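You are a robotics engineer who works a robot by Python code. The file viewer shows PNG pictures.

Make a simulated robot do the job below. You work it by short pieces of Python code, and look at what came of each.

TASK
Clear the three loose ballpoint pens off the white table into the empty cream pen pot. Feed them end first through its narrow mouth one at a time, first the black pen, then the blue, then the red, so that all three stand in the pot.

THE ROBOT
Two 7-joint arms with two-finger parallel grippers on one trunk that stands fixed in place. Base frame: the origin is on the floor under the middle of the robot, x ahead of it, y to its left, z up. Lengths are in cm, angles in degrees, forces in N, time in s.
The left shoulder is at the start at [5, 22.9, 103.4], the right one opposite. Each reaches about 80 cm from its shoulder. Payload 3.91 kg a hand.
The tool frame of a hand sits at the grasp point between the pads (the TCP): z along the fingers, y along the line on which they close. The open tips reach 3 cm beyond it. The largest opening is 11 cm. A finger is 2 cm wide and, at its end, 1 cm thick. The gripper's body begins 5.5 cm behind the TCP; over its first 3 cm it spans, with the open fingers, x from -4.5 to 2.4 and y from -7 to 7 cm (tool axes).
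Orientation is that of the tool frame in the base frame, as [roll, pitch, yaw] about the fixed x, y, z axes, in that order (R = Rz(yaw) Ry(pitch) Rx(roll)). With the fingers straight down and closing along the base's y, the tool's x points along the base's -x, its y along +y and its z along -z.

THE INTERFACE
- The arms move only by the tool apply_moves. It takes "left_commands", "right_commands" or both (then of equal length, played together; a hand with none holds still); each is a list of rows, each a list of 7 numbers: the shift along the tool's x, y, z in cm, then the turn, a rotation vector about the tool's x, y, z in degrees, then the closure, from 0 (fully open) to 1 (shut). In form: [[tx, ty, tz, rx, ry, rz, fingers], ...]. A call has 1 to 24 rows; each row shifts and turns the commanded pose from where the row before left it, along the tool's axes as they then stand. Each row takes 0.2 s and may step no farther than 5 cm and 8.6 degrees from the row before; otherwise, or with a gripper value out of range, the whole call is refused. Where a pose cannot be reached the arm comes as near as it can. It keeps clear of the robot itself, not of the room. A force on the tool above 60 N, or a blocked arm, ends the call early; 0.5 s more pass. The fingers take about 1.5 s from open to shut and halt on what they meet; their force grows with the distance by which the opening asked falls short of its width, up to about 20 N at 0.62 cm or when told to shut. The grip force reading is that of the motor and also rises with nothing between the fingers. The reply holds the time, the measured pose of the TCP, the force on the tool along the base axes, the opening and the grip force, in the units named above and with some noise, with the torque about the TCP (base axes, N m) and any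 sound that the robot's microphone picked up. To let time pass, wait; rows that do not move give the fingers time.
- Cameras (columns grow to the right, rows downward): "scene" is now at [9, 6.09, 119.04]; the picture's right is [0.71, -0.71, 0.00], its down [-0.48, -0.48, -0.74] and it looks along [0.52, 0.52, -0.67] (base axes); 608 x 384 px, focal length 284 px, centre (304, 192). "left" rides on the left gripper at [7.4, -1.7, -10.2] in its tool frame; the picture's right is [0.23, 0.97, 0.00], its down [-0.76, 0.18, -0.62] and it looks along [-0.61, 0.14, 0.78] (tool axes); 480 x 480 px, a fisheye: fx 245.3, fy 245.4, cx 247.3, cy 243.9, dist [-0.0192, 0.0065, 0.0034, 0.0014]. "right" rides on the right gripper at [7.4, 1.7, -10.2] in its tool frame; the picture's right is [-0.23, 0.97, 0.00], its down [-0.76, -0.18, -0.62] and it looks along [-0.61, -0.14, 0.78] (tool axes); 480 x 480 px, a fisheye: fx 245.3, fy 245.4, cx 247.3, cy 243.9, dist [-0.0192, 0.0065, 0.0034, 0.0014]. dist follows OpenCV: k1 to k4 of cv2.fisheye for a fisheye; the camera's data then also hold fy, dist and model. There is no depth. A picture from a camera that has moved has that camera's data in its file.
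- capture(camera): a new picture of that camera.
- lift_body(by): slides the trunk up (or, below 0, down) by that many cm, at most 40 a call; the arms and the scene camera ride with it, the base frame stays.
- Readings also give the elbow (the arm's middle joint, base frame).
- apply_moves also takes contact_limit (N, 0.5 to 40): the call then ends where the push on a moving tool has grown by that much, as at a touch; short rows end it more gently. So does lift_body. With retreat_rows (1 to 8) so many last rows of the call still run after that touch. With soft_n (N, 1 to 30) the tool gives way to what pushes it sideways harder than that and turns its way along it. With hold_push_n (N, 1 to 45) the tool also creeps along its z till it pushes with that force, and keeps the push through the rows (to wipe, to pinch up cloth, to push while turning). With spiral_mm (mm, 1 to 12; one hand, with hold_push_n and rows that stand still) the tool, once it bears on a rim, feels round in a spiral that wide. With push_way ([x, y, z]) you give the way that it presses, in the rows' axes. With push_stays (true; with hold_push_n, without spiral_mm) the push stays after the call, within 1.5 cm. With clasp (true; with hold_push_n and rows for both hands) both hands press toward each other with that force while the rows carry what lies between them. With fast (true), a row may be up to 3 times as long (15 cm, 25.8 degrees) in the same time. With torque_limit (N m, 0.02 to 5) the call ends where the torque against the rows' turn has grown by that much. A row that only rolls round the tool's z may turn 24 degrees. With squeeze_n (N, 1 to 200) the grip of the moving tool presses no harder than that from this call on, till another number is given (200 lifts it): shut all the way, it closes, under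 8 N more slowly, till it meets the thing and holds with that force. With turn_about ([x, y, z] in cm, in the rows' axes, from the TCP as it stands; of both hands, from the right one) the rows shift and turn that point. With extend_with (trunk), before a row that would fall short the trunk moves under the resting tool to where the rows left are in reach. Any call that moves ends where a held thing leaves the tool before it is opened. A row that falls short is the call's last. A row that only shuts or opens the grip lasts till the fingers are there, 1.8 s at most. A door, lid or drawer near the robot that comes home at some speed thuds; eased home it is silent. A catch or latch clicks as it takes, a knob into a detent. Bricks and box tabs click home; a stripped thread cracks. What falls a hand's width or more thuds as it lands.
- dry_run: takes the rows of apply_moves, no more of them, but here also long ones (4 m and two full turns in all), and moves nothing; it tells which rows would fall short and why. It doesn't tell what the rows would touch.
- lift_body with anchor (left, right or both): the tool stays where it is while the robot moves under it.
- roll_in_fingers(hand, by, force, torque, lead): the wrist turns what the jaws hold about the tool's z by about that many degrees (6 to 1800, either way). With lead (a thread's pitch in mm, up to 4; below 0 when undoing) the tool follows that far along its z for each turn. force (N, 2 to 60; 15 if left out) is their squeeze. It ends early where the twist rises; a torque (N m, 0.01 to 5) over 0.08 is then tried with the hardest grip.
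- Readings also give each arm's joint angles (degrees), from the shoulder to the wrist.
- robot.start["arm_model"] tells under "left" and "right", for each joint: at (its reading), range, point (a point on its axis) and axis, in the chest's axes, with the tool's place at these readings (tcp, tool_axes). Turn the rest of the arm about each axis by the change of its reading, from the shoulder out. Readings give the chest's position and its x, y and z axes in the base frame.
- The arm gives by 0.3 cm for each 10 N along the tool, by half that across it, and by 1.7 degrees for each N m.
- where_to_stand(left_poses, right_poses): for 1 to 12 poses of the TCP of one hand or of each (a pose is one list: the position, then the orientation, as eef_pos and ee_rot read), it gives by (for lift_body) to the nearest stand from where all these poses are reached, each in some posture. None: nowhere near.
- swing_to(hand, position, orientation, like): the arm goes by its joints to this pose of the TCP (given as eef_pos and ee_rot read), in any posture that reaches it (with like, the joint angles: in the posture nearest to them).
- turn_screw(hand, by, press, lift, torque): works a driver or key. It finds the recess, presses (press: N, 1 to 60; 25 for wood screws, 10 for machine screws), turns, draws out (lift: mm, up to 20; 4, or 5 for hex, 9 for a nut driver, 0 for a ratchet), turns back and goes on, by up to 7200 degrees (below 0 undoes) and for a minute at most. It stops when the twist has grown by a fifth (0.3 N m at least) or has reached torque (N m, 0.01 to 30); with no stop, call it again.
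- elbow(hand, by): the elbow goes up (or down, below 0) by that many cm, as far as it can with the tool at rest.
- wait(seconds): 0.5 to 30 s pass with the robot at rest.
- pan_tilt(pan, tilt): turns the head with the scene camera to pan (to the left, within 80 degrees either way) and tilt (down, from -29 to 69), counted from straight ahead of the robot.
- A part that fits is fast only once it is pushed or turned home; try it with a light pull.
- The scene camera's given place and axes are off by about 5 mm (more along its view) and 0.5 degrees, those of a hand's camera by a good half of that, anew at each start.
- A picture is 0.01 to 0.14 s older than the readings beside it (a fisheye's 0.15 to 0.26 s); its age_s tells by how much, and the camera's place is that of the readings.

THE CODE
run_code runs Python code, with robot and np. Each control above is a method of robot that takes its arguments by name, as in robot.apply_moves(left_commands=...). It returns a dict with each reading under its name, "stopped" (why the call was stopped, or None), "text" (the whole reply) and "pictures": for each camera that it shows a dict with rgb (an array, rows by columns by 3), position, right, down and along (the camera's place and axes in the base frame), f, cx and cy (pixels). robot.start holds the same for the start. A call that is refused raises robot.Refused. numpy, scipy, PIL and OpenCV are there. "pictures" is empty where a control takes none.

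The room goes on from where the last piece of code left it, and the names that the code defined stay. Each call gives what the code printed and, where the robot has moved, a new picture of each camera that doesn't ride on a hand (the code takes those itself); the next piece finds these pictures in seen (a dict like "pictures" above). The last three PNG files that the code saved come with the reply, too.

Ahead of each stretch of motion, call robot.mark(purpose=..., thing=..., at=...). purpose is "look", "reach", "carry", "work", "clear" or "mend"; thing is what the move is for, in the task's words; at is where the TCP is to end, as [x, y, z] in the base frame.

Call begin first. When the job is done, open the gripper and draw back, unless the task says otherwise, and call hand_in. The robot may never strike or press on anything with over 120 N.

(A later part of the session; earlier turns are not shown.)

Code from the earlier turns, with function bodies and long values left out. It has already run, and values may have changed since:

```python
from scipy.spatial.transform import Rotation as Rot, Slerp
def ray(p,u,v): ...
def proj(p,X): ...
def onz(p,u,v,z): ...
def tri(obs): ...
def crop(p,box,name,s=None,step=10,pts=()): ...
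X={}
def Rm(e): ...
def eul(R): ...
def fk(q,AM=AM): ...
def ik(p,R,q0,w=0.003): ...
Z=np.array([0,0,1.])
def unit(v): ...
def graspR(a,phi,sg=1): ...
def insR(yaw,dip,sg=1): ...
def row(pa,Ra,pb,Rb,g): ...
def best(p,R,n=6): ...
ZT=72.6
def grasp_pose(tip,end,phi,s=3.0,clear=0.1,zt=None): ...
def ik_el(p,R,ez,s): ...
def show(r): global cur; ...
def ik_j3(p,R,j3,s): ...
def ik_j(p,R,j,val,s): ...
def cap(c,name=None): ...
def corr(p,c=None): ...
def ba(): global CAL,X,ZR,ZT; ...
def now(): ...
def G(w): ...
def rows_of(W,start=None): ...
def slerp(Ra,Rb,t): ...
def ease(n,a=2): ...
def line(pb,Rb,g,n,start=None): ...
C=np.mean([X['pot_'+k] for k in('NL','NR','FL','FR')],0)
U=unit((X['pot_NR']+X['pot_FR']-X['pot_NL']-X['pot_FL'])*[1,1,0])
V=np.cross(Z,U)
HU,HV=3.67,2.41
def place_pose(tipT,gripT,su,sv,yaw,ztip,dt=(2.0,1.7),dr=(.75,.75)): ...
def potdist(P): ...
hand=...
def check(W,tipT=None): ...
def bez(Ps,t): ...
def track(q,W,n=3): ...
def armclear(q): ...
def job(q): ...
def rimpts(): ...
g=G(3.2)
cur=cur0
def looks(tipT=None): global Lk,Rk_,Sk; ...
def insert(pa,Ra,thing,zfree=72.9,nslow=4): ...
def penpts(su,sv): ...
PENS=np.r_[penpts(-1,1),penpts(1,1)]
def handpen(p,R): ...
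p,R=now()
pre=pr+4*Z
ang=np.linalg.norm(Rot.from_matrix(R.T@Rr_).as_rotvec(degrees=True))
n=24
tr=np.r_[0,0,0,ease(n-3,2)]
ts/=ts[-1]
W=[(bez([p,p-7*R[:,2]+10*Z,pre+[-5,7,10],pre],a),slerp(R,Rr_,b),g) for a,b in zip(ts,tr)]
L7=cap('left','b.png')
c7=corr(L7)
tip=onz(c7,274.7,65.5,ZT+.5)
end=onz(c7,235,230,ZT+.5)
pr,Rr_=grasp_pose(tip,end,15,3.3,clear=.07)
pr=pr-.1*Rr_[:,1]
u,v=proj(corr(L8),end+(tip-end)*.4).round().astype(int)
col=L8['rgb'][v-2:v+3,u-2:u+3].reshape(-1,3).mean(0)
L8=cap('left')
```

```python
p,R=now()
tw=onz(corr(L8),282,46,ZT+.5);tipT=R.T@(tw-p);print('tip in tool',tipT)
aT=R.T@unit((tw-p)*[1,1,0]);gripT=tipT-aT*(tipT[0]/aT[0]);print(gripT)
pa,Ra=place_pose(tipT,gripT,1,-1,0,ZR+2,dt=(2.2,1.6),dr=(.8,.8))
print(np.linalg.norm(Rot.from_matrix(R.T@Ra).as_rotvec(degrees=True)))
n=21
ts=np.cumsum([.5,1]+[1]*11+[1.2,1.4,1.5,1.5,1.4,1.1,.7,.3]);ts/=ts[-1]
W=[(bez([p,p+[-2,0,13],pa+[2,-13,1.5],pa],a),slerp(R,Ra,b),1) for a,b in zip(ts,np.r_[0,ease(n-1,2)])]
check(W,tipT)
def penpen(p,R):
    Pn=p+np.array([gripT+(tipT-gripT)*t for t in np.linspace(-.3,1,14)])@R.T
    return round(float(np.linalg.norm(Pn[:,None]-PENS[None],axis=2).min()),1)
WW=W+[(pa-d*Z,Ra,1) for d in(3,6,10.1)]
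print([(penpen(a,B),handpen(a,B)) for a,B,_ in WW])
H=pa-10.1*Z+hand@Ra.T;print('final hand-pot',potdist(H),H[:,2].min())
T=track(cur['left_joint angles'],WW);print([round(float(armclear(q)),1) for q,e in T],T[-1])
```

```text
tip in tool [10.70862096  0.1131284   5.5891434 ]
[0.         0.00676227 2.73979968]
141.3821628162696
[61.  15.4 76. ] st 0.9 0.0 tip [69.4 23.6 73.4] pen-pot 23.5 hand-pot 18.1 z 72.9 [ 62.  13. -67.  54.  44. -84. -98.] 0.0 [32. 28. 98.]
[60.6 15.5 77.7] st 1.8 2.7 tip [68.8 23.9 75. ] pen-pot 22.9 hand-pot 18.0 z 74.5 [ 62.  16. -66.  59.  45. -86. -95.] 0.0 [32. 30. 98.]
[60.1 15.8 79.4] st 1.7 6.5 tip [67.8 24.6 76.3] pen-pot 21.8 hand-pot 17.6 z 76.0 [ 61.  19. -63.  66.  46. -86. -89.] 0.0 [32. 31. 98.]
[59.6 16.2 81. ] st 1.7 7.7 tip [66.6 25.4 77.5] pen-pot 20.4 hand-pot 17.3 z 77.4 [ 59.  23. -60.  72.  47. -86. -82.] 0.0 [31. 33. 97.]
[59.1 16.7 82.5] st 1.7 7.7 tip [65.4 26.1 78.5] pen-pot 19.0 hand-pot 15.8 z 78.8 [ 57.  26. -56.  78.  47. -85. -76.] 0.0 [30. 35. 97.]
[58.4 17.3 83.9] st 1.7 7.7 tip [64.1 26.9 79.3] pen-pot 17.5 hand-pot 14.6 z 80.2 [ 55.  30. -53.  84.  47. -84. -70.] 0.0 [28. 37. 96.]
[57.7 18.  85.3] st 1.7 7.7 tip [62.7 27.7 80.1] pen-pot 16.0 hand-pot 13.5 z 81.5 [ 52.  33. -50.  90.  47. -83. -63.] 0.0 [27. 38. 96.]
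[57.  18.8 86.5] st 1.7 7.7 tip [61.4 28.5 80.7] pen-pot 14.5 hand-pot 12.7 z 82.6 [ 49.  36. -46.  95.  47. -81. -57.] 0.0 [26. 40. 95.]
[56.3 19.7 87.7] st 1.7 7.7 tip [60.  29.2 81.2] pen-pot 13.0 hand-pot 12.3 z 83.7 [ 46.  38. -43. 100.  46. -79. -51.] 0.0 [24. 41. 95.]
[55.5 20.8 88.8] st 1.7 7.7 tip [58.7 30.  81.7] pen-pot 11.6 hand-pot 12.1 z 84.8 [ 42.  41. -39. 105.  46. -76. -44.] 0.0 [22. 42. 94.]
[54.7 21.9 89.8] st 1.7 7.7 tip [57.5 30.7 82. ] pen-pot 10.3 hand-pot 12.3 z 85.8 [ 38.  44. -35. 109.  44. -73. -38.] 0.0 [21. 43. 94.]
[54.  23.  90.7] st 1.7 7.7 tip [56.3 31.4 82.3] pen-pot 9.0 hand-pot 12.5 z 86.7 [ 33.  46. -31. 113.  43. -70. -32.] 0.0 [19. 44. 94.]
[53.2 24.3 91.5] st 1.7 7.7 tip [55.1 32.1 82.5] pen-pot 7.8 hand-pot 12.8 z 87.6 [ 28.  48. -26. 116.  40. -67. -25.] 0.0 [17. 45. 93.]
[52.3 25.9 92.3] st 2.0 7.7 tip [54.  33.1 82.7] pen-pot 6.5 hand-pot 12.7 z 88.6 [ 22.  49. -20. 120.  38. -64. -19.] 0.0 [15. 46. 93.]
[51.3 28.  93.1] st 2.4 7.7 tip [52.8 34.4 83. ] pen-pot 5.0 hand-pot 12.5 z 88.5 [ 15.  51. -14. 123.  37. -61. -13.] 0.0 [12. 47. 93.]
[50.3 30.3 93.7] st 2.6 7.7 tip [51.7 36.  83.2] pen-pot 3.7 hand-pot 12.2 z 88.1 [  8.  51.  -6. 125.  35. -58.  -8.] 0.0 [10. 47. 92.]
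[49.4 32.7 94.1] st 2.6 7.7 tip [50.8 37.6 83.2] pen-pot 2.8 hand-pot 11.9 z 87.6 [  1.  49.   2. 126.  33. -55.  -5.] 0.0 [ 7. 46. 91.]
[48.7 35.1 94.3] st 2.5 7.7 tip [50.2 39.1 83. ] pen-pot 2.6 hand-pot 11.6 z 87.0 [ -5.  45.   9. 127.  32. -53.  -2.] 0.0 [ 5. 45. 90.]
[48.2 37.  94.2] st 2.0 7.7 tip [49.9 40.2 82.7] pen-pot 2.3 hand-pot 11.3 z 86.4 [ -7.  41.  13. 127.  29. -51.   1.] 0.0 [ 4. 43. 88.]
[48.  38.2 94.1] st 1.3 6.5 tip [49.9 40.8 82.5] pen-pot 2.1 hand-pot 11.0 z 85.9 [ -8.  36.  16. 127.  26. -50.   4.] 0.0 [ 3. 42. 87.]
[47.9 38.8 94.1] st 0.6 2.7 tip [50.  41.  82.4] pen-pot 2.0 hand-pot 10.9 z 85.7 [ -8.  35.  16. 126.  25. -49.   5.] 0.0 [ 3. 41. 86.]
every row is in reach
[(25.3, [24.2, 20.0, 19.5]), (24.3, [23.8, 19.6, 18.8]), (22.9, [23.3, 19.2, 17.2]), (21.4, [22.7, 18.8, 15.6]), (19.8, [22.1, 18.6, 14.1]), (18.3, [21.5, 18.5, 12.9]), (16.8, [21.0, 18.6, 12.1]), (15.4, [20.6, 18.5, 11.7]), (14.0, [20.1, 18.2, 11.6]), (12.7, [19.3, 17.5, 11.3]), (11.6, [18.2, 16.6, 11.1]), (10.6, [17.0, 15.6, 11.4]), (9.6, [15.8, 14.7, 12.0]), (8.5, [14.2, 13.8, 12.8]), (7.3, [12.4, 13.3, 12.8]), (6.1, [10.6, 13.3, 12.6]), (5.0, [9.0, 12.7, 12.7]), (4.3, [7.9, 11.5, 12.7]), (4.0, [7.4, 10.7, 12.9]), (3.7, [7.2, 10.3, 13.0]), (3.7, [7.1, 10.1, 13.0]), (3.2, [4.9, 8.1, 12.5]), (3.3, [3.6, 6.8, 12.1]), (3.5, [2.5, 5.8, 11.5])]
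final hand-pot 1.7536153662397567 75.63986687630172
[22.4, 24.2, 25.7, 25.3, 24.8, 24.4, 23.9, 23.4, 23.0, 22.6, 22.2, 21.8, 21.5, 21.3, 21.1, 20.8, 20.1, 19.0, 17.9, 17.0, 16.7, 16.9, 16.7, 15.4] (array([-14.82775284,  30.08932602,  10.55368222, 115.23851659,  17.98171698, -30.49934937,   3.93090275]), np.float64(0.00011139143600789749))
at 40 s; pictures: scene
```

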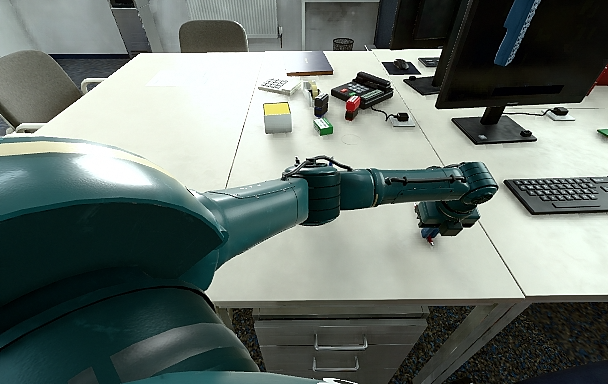

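```python
robot.mark(purpose='carry',thing='red pen',at=(pa-10.1*Z).tolist())
show(robot.apply_moves(left_commands=rows_of(W)))
looks(tipT);p,R=now();print(p+R@tipT,(p+R@tipT-C)@U,(p+R@tipT-C)@V)
```

```text
{'stopped': None, 'time': 45.2, 'left_eef_pos': [48.11, 38.7, 94.06], 'left_ee_rot': [150.1, 69.3, 151.6], 'left_force': [0.4, -0.1, 0.2], 'left_moment': [0.02, -0.01, -0.03], 'left_finger_gap': 0.76, 'left_grip_force': 14.9, 'left_joint angles': [-10.3, 41.8, 13.8, 126.1, 22.9, -46.5, 13.6], 'left_elbow': [2.6, 44.01, 88.57], "left joints allow a turn about the tool's z of": [260.0, -130.0], 'chest position': [0.04, -0.03, 111.29]}
["left joints allow a turn about the tool's z of: [260.0, -130.0]"]
a.png box (170, 0, 440, 270) scale 3
b.png box (265, 95, 375, 225) scale 7
c.png box (355, 75, 465, 195) scale 7
[50.09265579 40.90678015 82.34995806] 1.638203347094205 -0.7881098706919721
at 45 s; pictures: scene, a.png, b.png, c.png
```

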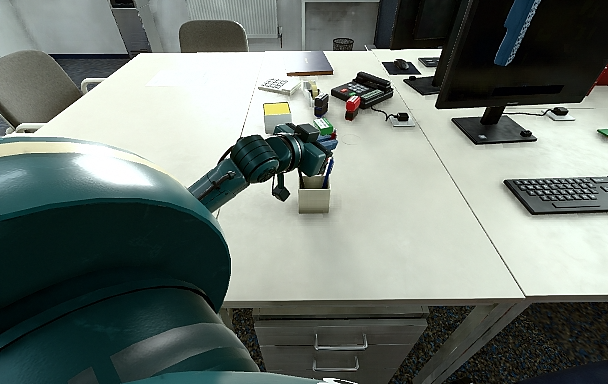

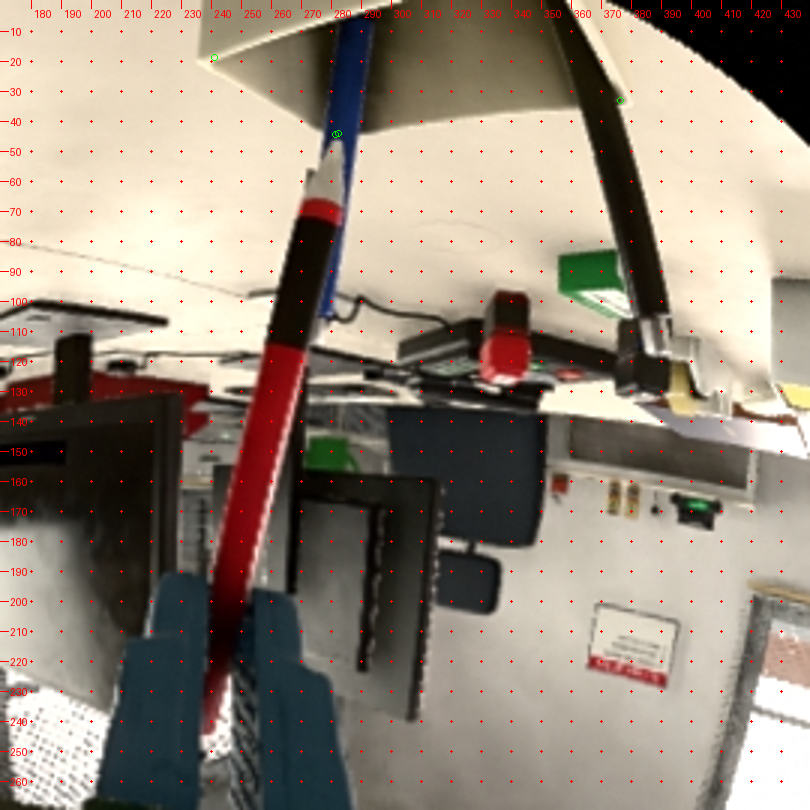

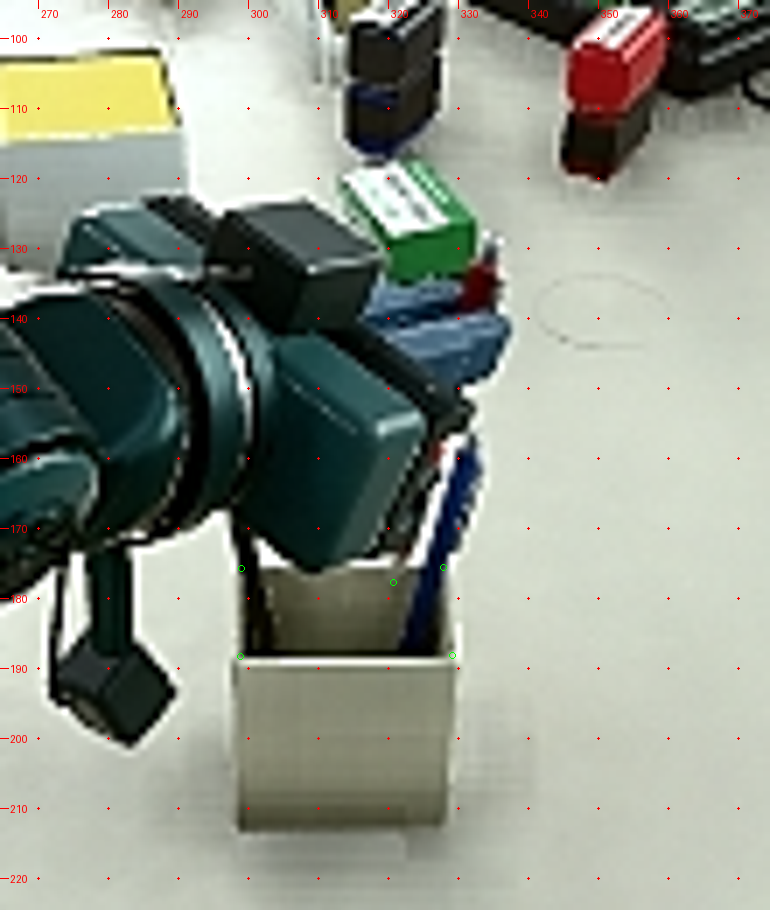

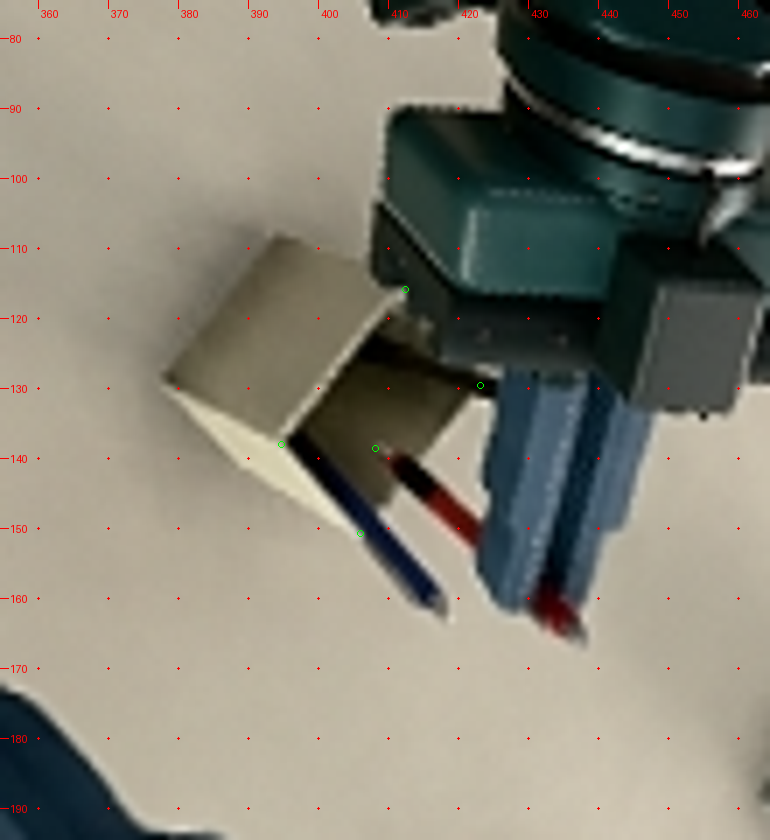

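```python
insert(pa,Ra,'red pen',zfree=73.0,nslow=5);looks(tipT)
p,R=now();print((p+R@tipT-C)@U,(p+R@tipT-C)@V)
hz=unit(R[:,2]*[1,1,0]);pend=p-7*hz+13*Z
Wr=[(bez([p,p-5*R[:,2]+3*Z,pend],t),R,G(3.2) if i<3 else 0) for i,t in enumerate(ease(8))]
check(Wr);print([handpen(a,B) for a,B,_ in Wr])
```

```text
every row is in reach
{'stopped': None, 'time': 47.2, 'left_eef_pos': [48.08, 38.73, 84.7], 'left_ee_rot': [149.9, 69.3, 151.4], 'left_force': [0.2, 0.9, -0.3], 'left_moment': [0.0, -0.03, 0.02], 'left_finger_gap': 0.76, 'left_grip_force': 14.7, 'left_joint angles': [-14.8, 34.0, 8.9, 115.9, 15.8, -31.1, 10.0], 'left_elbow': [0.49, 40.67, 86.26], "left joints allow a turn about the tool's z of": [270.0, -100.0], 'chest position': [0.04, -0.03, 111.29]}
["left joints allow a turn about the tool's z of: [270.0, -100.0]"]
{'stopped': "stopped in row 5 (left hand): the force on the tool changed by as much as was asked; the commanded pose now lies on the row's line, as far along as the tool got", 'time': 48.8, 'left_eef_pos': [48.05, 38.8, 84.21], 'left_ee_rot': [149.8, 69.2, 151.2], 'left_force': [0.1, 0.3, 0.7], 'left_moment': [0.03, -0.02, 0.03], 'left_finger_gap': 0.76, 'left_grip_force': 14.9, 'left_joint angles': [-15.0, 33.5, 8.6, 115.2, 15.3, -30.2, 9.7], 'left_elbow': [0.29, 40.43, 86.14], "left joints allow a turn about the tool's z of": [270.0, -110.0], 'chest position': [0.03, -0.04, 111.29]}
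["left joints allow a turn about the tool's z of: [270.0, -110.0]", "stopped in row 5 (left hand): the force on the tool changed by as much as was asked; the commanded pose now lies on the row's line, as far along as the tool got"]
tip [50.02973845 41.03150001 72.50414983]
a.png box (170, 0, 440, 270) scale 3
b.png box (265, 95, 375, 225) scale 7
c.png box (355, 75, 465, 195) scale 7
1.5054027079578 -0.7447782848850448
[47.5 38.8 84.7] st 0.7 0.0  hand-pot 2.4 z 76.4 [-16.  34.  10. 117.  16. -31.  10.] 0.0 [-0. 41. 86.]
[46.4 38.7 86. ] st 1.8 0.0  hand-pot 3.8 z 77.8 [-19.  35.  12. 121.  17. -33.  11.] 0.0 [-1. 41. 87.]
[45.1 38.6 87.8] st 2.2 0.0  hand-pot 5.7 z 79.5 [-21.  36.  15. 125.  18. -35.  11.] 0.0 [-2. 41. 87.]
[43.9 38.6 89.7] st 2.3 0.0  hand-pot 7.8 z 81.5 [-23.  37.  18. 129.  20. -38.  12.] 0.0 [-3. 42. 88.]
[42.9 38.5 91.9] st 2.4 0.0  hand-pot 10.0 z 83.6 [-25.  38.  21. 133.  22. -41.  13.] 0.0 [-3. 43. 89.]
[42.  38.5 94.2] st 2.5 0.0  hand-pot 12.4 z 85.9 [-26.  40.  25. 136.  25. -44.  14.] 0.0 [-4. 43. 90.]
[41.3 38.4 96.3] st 2.2 0.0  hand-pot 14.6 z 88.0 [-27.  42.  28. 139.  27. -47.  15.] 0.0 [-4. 44. 90.]
[41.1 38.4 97.2] st 0.9 0.0  hand-pot 15.5 z 88.9 [-27.  42.  30. 140.  29. -49.  15.] 0.0 [-4. 45. 91.]
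every row is in reach
[[3.0, 6.2, 11.9], [4.5, 7.6, 13.0], [5.3, 9.3, 14.3], [6.1, 11.0, 15.7], [7.4, 12.7, 17.0], [9.3, 14.6, 18.3], [11.1, 16.4, 19.4], [11.9, 17.2, 19.9]]
at 49 s; pictures: scene, a.png, b.png, c.png
```

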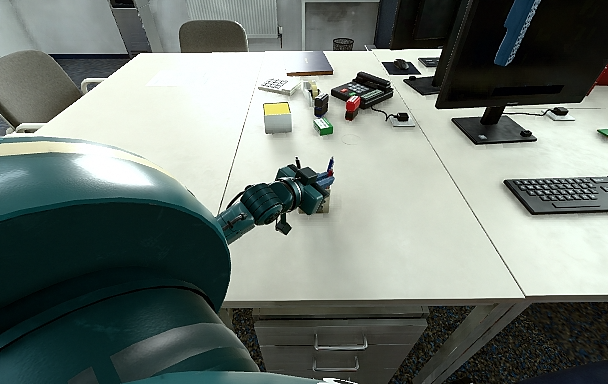

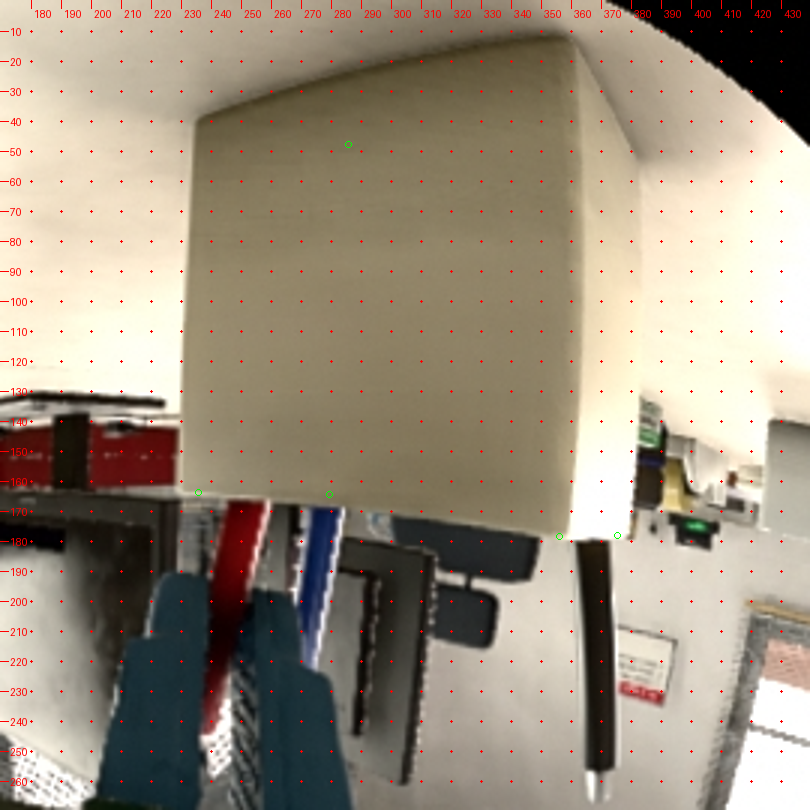

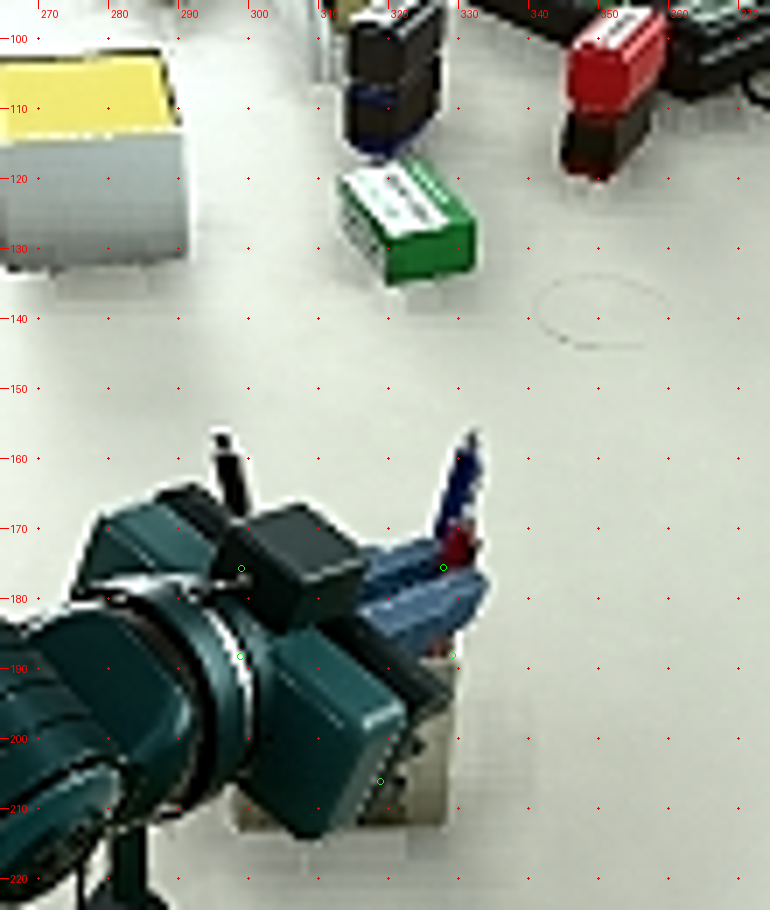

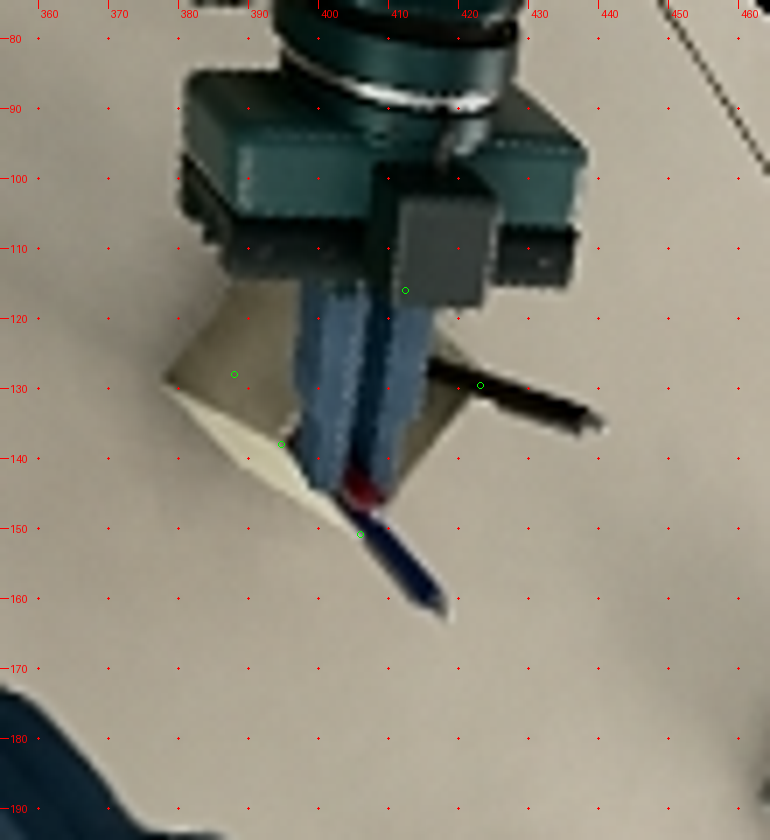

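```python
Wr=[(a,B,G(3.8) if i<2 else 0) for i,(a,B,_) in enumerate(Wr)]
robot.mark(purpose='clear',thing='red pen',at=pend.tolist())
show(robot.apply_moves(left_commands=[[0,0,0,0,0,0,G(3.8)]]+rows_of(Wr)))
looks()
```

```text
{'stopped': None, 'time': 51.5, 'left_eef_pos': [41.01, 38.27, 97.22], 'left_ee_rot': [150.0, 69.4, 151.5], 'left_force': [0.1, -0.2, 0.4], 'left_moment': [0.0, 0.01, 0.0], 'left_finger_gap': 11.0, 'left_grip_force': 0.1, 'left_joint angles': [-27.3, 42.3, 29.6, 140.3, 28.4, -48.5, 15.5], 'left_elbow': [-3.57, 44.39, 91.05], "left joints allow a turn about the tool's z of": [240.0, -130.0], 'chest position': [0.04, -0.03, 111.29]}
["left joints allow a turn about the tool's z of: [240.0, -130.0]"]
a.png box (170, 0, 440, 270) scale 3
b.png box (265, 95, 375, 225) scale 7
c.png box (355, 75, 465, 195) scale 7
at 52 s; pictures: scene, a.png, b.png, c.png
```

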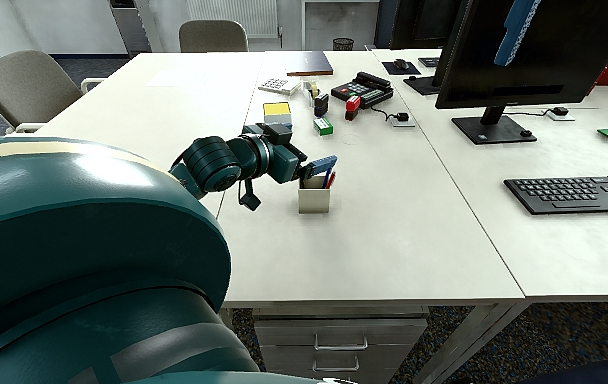

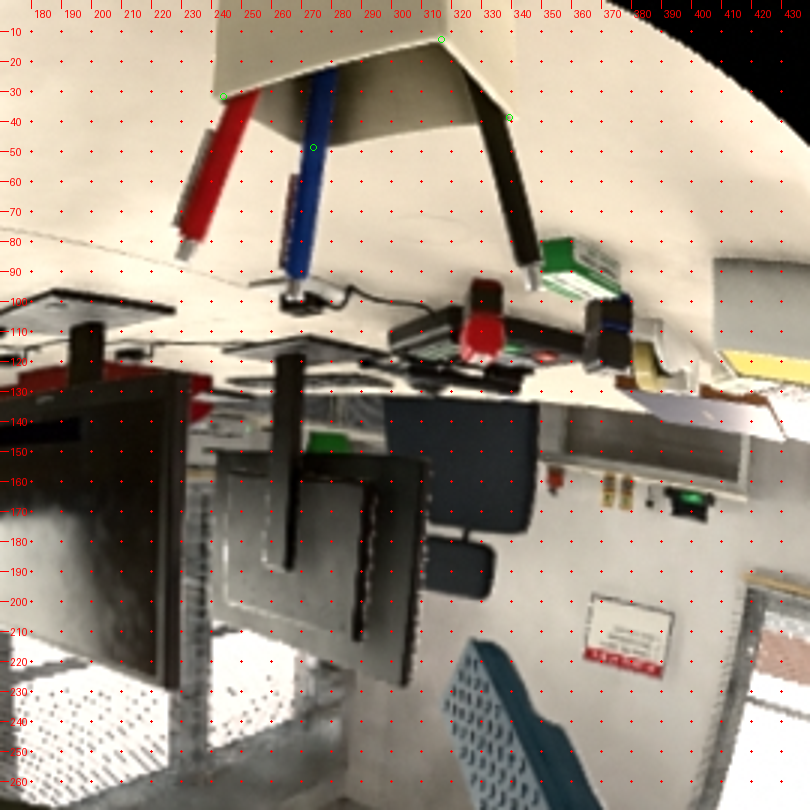

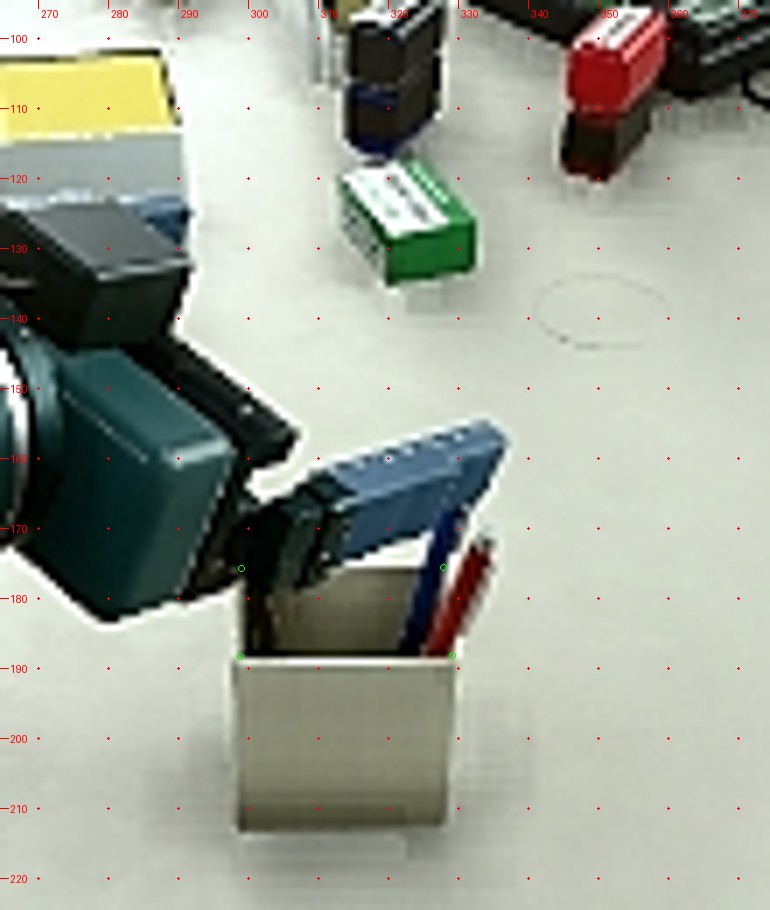

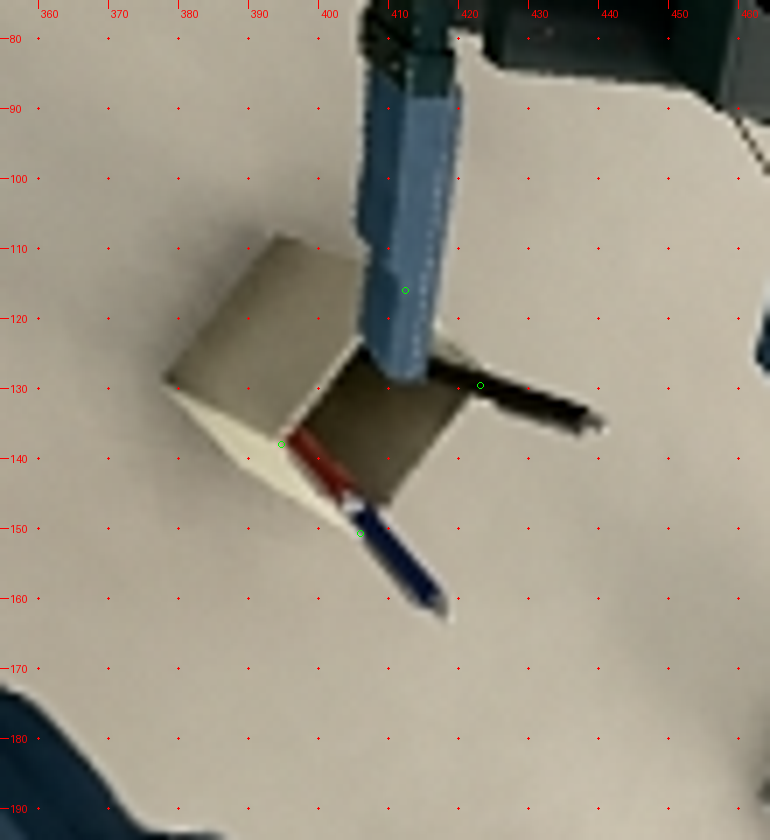

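Request:
hand_in()

```text
Handed in.
```

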